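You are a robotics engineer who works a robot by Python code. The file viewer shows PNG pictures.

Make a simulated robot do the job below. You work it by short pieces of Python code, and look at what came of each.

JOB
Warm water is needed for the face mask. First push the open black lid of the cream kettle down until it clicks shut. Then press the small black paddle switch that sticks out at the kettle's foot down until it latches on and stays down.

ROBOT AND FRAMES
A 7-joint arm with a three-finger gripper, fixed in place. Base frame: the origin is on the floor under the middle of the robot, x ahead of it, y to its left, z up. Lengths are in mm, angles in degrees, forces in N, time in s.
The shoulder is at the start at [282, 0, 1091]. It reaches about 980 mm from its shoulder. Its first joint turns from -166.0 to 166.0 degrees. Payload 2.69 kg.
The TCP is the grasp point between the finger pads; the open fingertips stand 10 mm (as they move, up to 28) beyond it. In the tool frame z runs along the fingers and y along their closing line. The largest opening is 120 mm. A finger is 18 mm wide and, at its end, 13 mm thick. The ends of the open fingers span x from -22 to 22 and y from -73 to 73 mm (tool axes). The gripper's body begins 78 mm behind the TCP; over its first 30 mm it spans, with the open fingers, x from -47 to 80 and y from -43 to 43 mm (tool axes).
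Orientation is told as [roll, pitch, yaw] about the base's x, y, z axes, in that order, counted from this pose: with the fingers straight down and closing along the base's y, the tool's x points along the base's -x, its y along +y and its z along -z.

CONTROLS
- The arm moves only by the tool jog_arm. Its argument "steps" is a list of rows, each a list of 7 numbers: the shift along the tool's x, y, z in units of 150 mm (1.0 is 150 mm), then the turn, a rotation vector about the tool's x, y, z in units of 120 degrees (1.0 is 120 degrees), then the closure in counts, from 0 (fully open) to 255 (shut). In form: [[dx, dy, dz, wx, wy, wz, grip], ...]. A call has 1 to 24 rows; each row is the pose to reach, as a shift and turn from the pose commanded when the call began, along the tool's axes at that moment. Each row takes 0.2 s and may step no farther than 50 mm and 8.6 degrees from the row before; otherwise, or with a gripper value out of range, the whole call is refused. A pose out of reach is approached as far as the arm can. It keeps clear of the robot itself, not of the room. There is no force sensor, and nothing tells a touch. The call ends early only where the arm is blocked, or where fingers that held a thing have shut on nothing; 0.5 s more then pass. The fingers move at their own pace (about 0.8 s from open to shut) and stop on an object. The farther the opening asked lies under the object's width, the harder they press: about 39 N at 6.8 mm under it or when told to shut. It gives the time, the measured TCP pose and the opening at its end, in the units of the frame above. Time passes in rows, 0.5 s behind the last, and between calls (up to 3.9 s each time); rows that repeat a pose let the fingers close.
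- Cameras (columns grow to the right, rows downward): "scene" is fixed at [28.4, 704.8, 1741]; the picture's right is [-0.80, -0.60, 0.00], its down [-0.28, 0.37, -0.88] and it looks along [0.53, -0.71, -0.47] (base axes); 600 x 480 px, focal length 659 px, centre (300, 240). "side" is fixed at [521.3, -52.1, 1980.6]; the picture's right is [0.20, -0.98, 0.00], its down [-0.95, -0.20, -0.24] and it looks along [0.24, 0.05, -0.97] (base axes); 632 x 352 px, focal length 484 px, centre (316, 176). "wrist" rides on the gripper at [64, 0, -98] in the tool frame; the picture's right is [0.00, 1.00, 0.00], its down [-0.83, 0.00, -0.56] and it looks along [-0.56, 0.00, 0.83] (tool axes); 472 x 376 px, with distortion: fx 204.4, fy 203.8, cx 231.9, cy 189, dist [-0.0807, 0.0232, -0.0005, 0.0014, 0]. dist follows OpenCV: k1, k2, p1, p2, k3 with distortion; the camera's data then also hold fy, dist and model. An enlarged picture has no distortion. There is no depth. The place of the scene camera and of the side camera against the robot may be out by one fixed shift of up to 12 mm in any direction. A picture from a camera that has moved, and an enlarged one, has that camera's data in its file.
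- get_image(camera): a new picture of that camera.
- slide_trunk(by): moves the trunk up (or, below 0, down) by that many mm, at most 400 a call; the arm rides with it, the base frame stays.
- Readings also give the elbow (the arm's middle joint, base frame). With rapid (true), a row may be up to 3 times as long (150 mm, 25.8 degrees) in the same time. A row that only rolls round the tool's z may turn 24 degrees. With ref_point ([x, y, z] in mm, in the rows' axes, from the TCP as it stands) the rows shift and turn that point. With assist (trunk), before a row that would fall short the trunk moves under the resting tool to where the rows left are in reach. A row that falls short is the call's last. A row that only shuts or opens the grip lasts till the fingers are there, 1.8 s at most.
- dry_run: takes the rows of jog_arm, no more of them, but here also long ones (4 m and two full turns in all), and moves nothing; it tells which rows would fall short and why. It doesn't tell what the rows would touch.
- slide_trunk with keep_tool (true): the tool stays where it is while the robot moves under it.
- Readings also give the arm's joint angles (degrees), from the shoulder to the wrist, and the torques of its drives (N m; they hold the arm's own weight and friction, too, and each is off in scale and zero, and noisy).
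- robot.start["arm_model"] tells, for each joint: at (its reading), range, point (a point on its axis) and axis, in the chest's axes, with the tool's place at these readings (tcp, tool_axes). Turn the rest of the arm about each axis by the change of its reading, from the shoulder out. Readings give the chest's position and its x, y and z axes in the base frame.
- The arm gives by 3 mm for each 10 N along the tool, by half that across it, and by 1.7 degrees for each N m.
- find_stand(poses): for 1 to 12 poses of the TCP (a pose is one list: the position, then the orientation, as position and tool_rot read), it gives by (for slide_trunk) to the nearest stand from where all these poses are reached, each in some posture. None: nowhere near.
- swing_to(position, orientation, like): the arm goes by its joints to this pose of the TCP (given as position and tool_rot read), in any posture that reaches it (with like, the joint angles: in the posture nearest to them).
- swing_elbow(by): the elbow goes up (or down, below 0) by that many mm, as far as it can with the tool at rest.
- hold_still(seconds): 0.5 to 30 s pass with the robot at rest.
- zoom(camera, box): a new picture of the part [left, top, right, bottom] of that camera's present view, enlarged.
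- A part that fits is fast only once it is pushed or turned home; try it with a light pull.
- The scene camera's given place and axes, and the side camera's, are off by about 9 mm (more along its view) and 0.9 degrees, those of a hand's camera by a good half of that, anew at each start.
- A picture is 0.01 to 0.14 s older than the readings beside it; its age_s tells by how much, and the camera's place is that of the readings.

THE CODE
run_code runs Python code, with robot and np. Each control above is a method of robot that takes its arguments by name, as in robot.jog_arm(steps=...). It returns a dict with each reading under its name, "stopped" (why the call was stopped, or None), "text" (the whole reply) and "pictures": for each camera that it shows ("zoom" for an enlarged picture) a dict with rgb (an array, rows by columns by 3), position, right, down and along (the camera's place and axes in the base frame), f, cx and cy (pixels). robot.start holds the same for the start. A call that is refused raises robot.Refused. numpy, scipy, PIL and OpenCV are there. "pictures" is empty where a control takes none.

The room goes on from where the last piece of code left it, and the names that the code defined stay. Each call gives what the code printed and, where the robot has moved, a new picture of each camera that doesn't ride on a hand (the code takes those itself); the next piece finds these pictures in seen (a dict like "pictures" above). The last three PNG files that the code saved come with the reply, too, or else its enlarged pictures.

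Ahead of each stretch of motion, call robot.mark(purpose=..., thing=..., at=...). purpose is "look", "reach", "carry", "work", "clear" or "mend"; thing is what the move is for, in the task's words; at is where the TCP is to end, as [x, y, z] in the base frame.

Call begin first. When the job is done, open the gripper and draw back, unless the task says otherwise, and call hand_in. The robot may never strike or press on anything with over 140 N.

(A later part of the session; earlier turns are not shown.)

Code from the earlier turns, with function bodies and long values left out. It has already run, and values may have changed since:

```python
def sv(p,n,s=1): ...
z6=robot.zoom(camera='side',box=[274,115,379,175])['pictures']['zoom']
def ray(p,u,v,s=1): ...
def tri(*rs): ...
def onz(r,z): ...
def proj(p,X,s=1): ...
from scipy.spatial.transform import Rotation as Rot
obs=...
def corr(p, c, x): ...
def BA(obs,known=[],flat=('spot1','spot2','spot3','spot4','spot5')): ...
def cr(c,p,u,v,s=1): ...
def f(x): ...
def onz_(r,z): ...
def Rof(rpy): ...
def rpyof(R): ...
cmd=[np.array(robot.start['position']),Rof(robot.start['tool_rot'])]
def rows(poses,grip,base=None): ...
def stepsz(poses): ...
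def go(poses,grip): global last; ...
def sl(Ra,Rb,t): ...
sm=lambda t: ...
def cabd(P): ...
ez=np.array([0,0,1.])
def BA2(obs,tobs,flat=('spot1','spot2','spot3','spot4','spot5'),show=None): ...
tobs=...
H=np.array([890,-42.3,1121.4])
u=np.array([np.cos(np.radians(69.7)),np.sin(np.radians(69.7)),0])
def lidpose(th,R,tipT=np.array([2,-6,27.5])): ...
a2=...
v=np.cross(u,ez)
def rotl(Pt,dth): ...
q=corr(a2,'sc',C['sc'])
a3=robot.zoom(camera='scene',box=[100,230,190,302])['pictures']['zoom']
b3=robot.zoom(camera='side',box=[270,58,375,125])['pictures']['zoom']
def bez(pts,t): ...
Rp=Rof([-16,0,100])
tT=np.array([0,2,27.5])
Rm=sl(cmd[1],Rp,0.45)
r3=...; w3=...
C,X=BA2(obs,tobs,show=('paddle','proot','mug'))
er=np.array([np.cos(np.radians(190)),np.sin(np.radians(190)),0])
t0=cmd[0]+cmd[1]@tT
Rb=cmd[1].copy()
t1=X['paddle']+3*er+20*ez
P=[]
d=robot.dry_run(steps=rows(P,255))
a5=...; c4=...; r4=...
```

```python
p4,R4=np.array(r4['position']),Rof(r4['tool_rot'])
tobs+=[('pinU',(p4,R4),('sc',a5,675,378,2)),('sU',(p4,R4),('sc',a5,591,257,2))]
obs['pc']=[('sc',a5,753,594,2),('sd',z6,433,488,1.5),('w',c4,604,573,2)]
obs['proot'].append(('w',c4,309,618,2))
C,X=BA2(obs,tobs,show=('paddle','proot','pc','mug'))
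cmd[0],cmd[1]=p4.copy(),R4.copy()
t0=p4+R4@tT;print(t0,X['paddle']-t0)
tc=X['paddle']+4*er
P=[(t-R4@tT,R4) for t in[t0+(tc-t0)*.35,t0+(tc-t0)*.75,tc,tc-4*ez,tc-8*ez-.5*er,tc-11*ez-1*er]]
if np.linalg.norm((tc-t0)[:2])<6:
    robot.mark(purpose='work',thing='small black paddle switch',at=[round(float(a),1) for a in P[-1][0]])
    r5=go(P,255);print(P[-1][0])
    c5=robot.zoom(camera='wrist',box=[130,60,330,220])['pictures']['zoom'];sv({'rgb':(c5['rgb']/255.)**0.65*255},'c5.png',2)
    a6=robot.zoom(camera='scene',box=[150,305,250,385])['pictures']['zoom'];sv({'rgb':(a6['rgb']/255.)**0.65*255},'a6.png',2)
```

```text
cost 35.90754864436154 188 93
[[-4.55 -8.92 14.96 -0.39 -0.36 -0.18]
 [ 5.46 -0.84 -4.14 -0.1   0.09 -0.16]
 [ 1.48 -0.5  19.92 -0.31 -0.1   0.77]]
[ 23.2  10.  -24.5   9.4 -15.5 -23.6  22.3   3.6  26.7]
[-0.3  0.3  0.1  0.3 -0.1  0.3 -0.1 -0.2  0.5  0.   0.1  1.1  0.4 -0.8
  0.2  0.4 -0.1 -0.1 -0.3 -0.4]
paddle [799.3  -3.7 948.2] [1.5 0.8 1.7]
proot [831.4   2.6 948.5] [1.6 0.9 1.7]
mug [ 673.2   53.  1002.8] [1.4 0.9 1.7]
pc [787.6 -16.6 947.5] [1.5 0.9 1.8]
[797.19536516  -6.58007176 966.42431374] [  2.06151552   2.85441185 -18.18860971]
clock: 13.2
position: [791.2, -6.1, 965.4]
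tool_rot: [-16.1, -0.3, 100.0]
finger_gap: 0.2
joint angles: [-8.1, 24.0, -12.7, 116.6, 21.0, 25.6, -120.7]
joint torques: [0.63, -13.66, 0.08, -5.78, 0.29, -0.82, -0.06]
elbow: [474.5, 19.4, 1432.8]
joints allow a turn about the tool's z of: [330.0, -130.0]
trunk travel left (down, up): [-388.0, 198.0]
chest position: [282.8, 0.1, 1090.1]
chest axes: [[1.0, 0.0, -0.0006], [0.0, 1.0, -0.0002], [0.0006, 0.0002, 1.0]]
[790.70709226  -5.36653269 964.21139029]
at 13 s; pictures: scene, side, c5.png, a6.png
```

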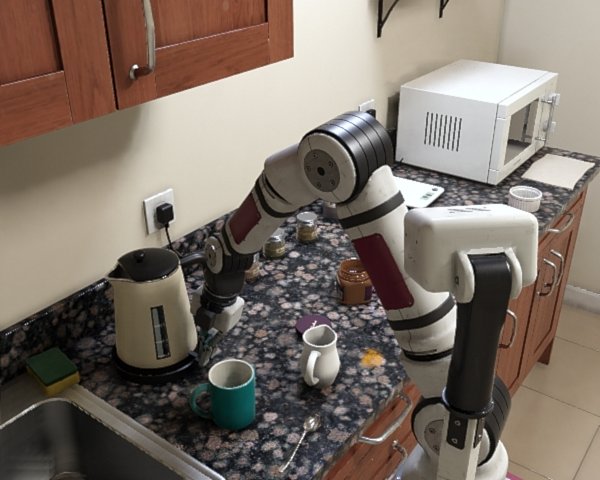

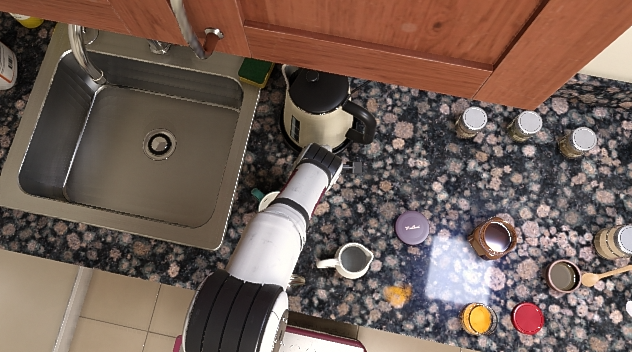

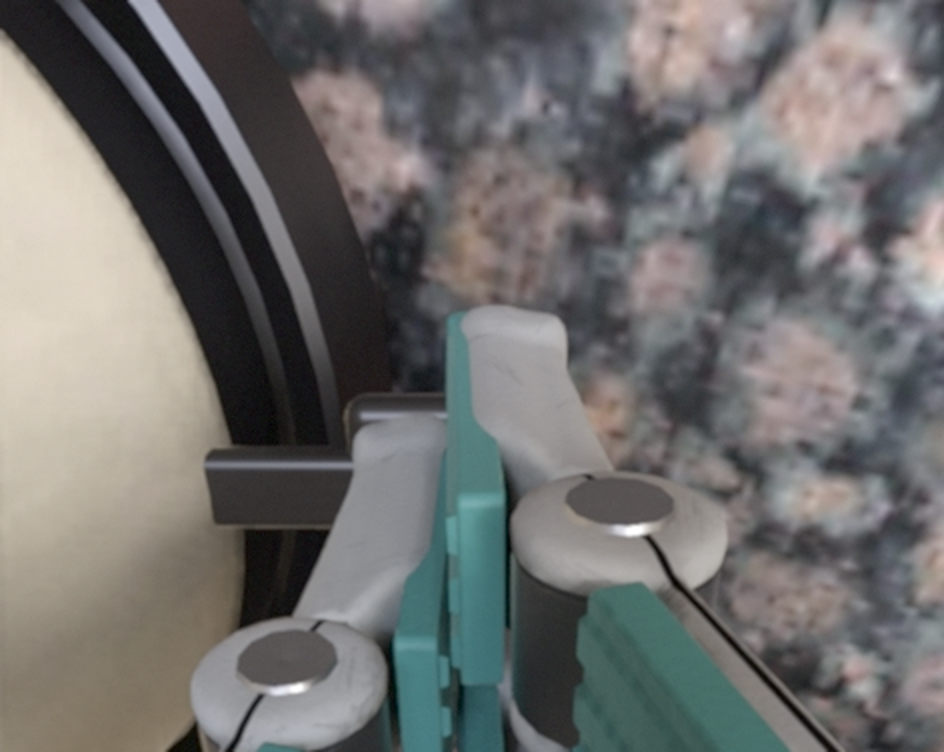

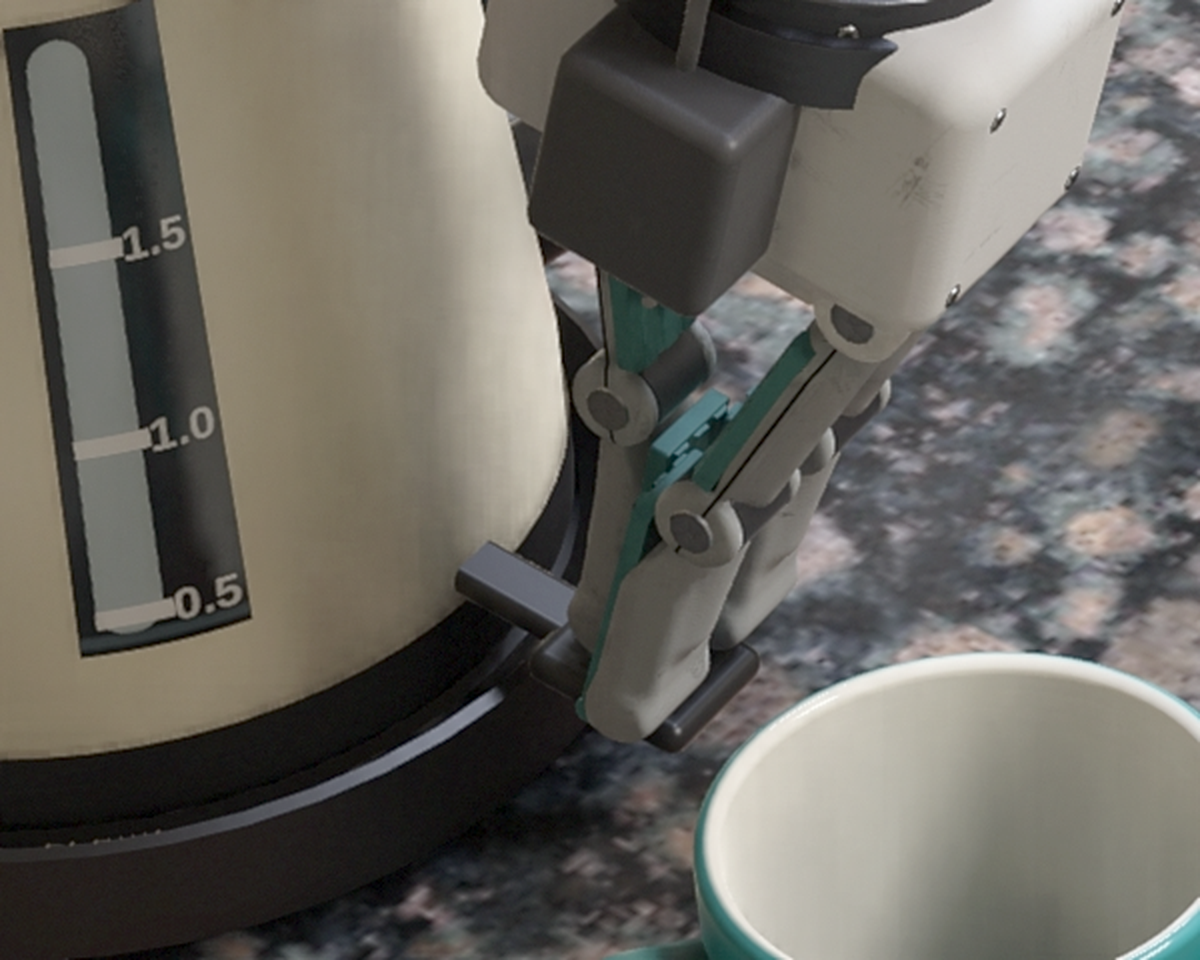

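```python
P=[(cmd[0]-2*ez-.4*er,cmd[1]),(cmd[0]-4*ez-.8*er,cmd[1])]
robot.mark(purpose='work',thing='small black paddle switch',at=[round(float(a),1) for a in P[-1][0]])
r6=go(P,255);print(P[-1][0])
a7=robot.zoom(camera='scene',box=[150,305,250,385])['pictures']['zoom'];sv({'rgb':(a7['rgb']/255.)**0.65*255},'a7.png',2)
```

```text
clock: 13.8
position: [791.3, -6.1, 965.2]
tool_rot: [-16.2, -0.3, 100.0]
finger_gap: 0.2
joint angles: [-7.9, 24.1, -12.5, 116.6, 21.1, 25.5, -120.9]
joint torques: [1.54, -9.79, -0.76, -4.44, 0.1, -1.15, -0.1]
elbow: [475.8, 18.2, 1432.2]
joints allow a turn about the tool's z of: [330.0, -130.0]
trunk travel left (down, up): [-388.0, 198.0]
chest position: [281.8, 1.1, 1091.5]
chest axes: [[1.0, 0.0, -0.0002], [0.0, 1.0, -0.0003], [0.0002, 0.0003, 1.0]]
[791.49493846  -5.22761415 960.21139029]
at 14 s; pictures: scene, side, a7.png
```

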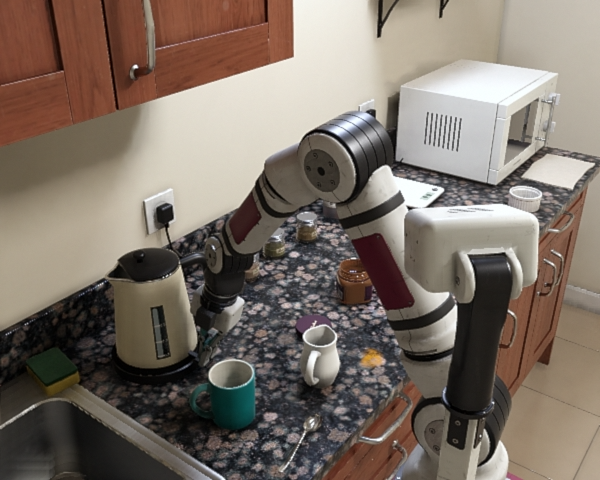

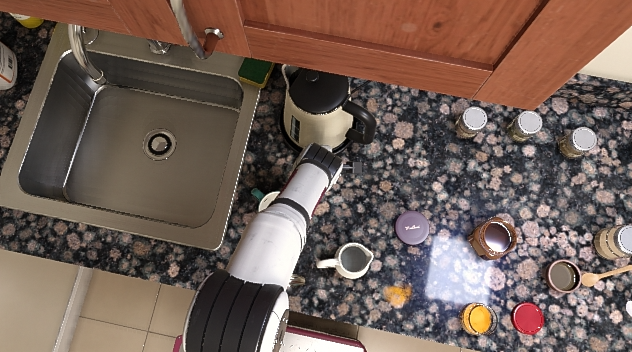

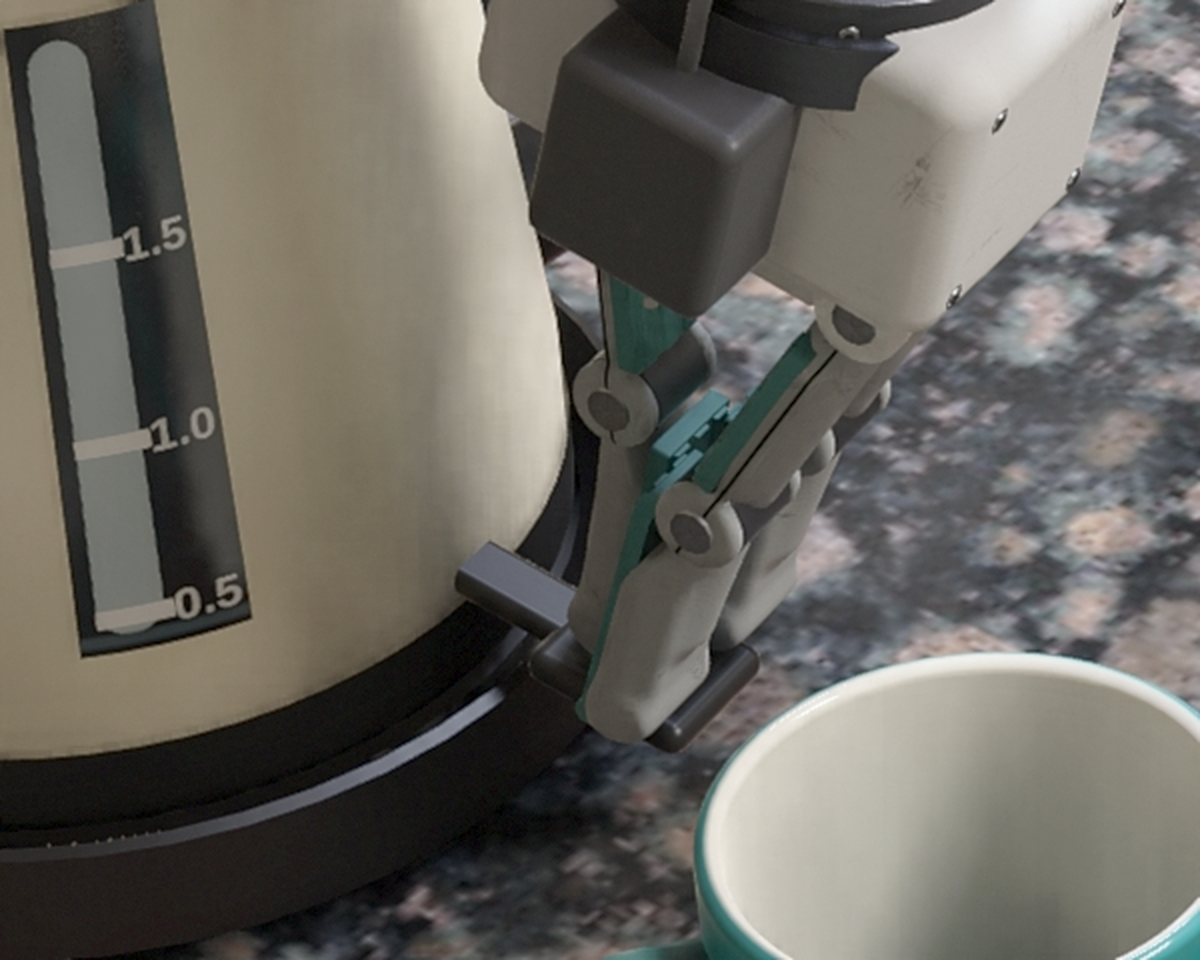

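```python
s0=cmd[0].copy();e=np.array([670,-45,1160.])
ts=[.06,.18,.34,.5,.66,.8,.91,.98,1]
P=[(bez([s0,s0+[-8,-1,70],e+[50,15,-40],e],t),cmd[1].copy()) for t in ts]
g=[255,255,255,255,190,120,55,0,0]
for (p,R),k in zip(P,g): print(p.round(),k)
print(stepsz(P));d=robot.dry_run(steps=rows(P,g));print(d['text'])
if 'every row is in reach' in d['text']:
    robot.mark(purpose='clear',thing='small black paddle switch',at=[float(a) for a in e])
    r7=go(P,g)
    a8=robot.zoom(camera='scene',box=[150,305,250,385])['pictures']['zoom'];sv({'rgb':(a8['rgb']/255.)**0.65*255},'a8.png',2)
    a9=robot.zoom(camera='scene',box=[80,180,260,400])['pictures']['zoom'];sv(a9,'a9.png',1)
    b9=robot.zoom(camera='side',box=[260,50,400,190])['pictures']['zoom'];sv(b9,'b9.png',1)
```

```text
[789.  -6. 973.] 255
[ 782.   -8. 1000.] 255
[ 767.  -13. 1036.] 255
[ 746.  -20. 1071.] 255
[ 723.  -28. 1105.] 190
[ 701.  -35. 1131.] 120
[ 684.  -41. 1148.] 55
[ 673.  -44. 1158.] 0
[ 670.  -45. 1160.] 0
(np.float64(41.583278517166875), np.float64(0.0))
every row is in reach
clock: 16.0
position: [670.7, -45.5, 1159.9]
tool_rot: [-16.2, -0.2, 99.9]
finger_gap: 119.5
joint angles: [-10.3, -7.1, -18.3, 119.3, 3.6, 52.1, -110.0]
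joint torques: [0.68, -7.03, 0.64, -9.06, 0.21, -0.33, -0.05]
elbow: [272.0, -14.5, 1481.0]
joints allow a turn about the tool's z of: [280.0, -60.0]
trunk travel left (down, up): [-388.0, 198.0]
chest position: [282.1, 1.6, 1092.2]
chest axes: [[1.0, 0.0, -0.0007], [0.0, 1.0, -0.0001], [0.0007, 0.0001, 1.0]]
at 16 s; pictures: scene, side, a8.png, a9.png, b9.png
```

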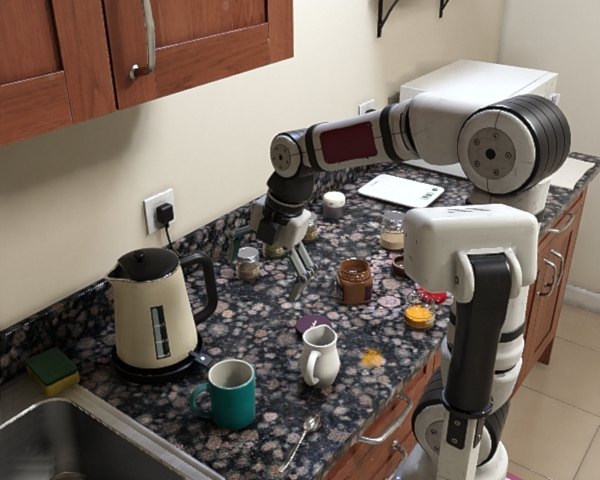

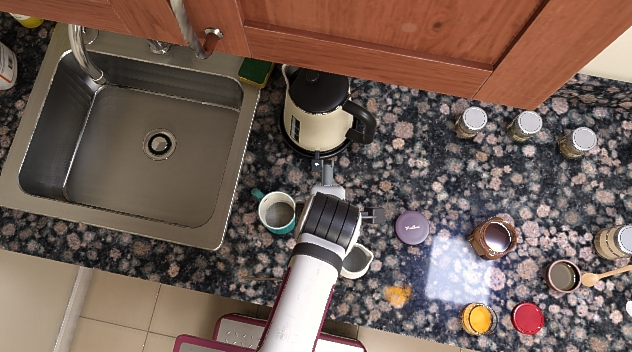

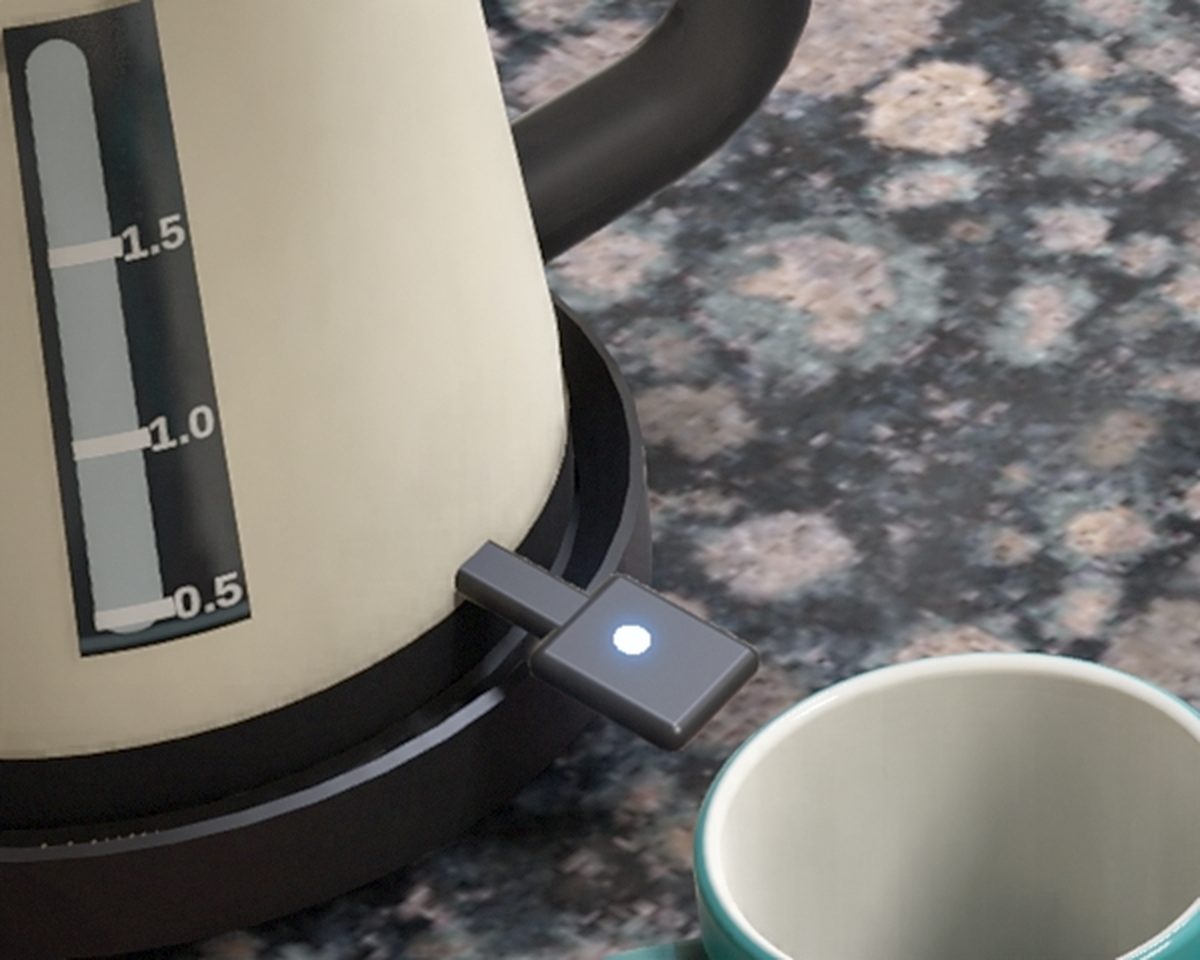

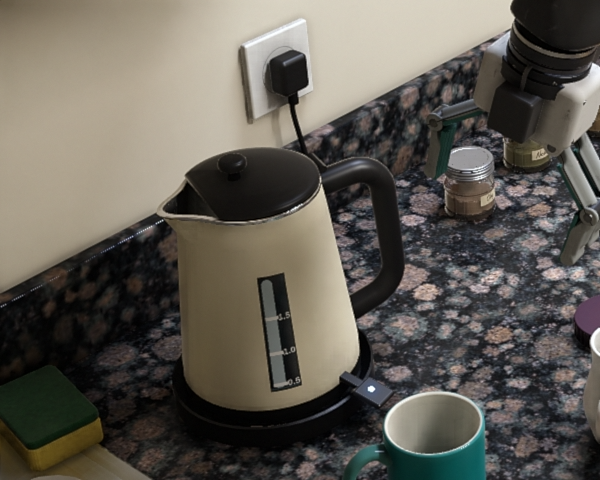

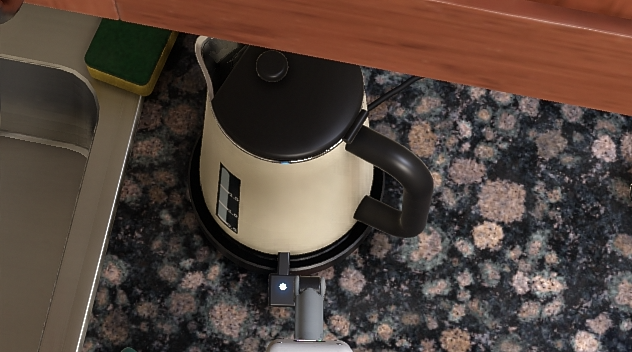

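Request:
hand_in()

```text
Handed in.
```

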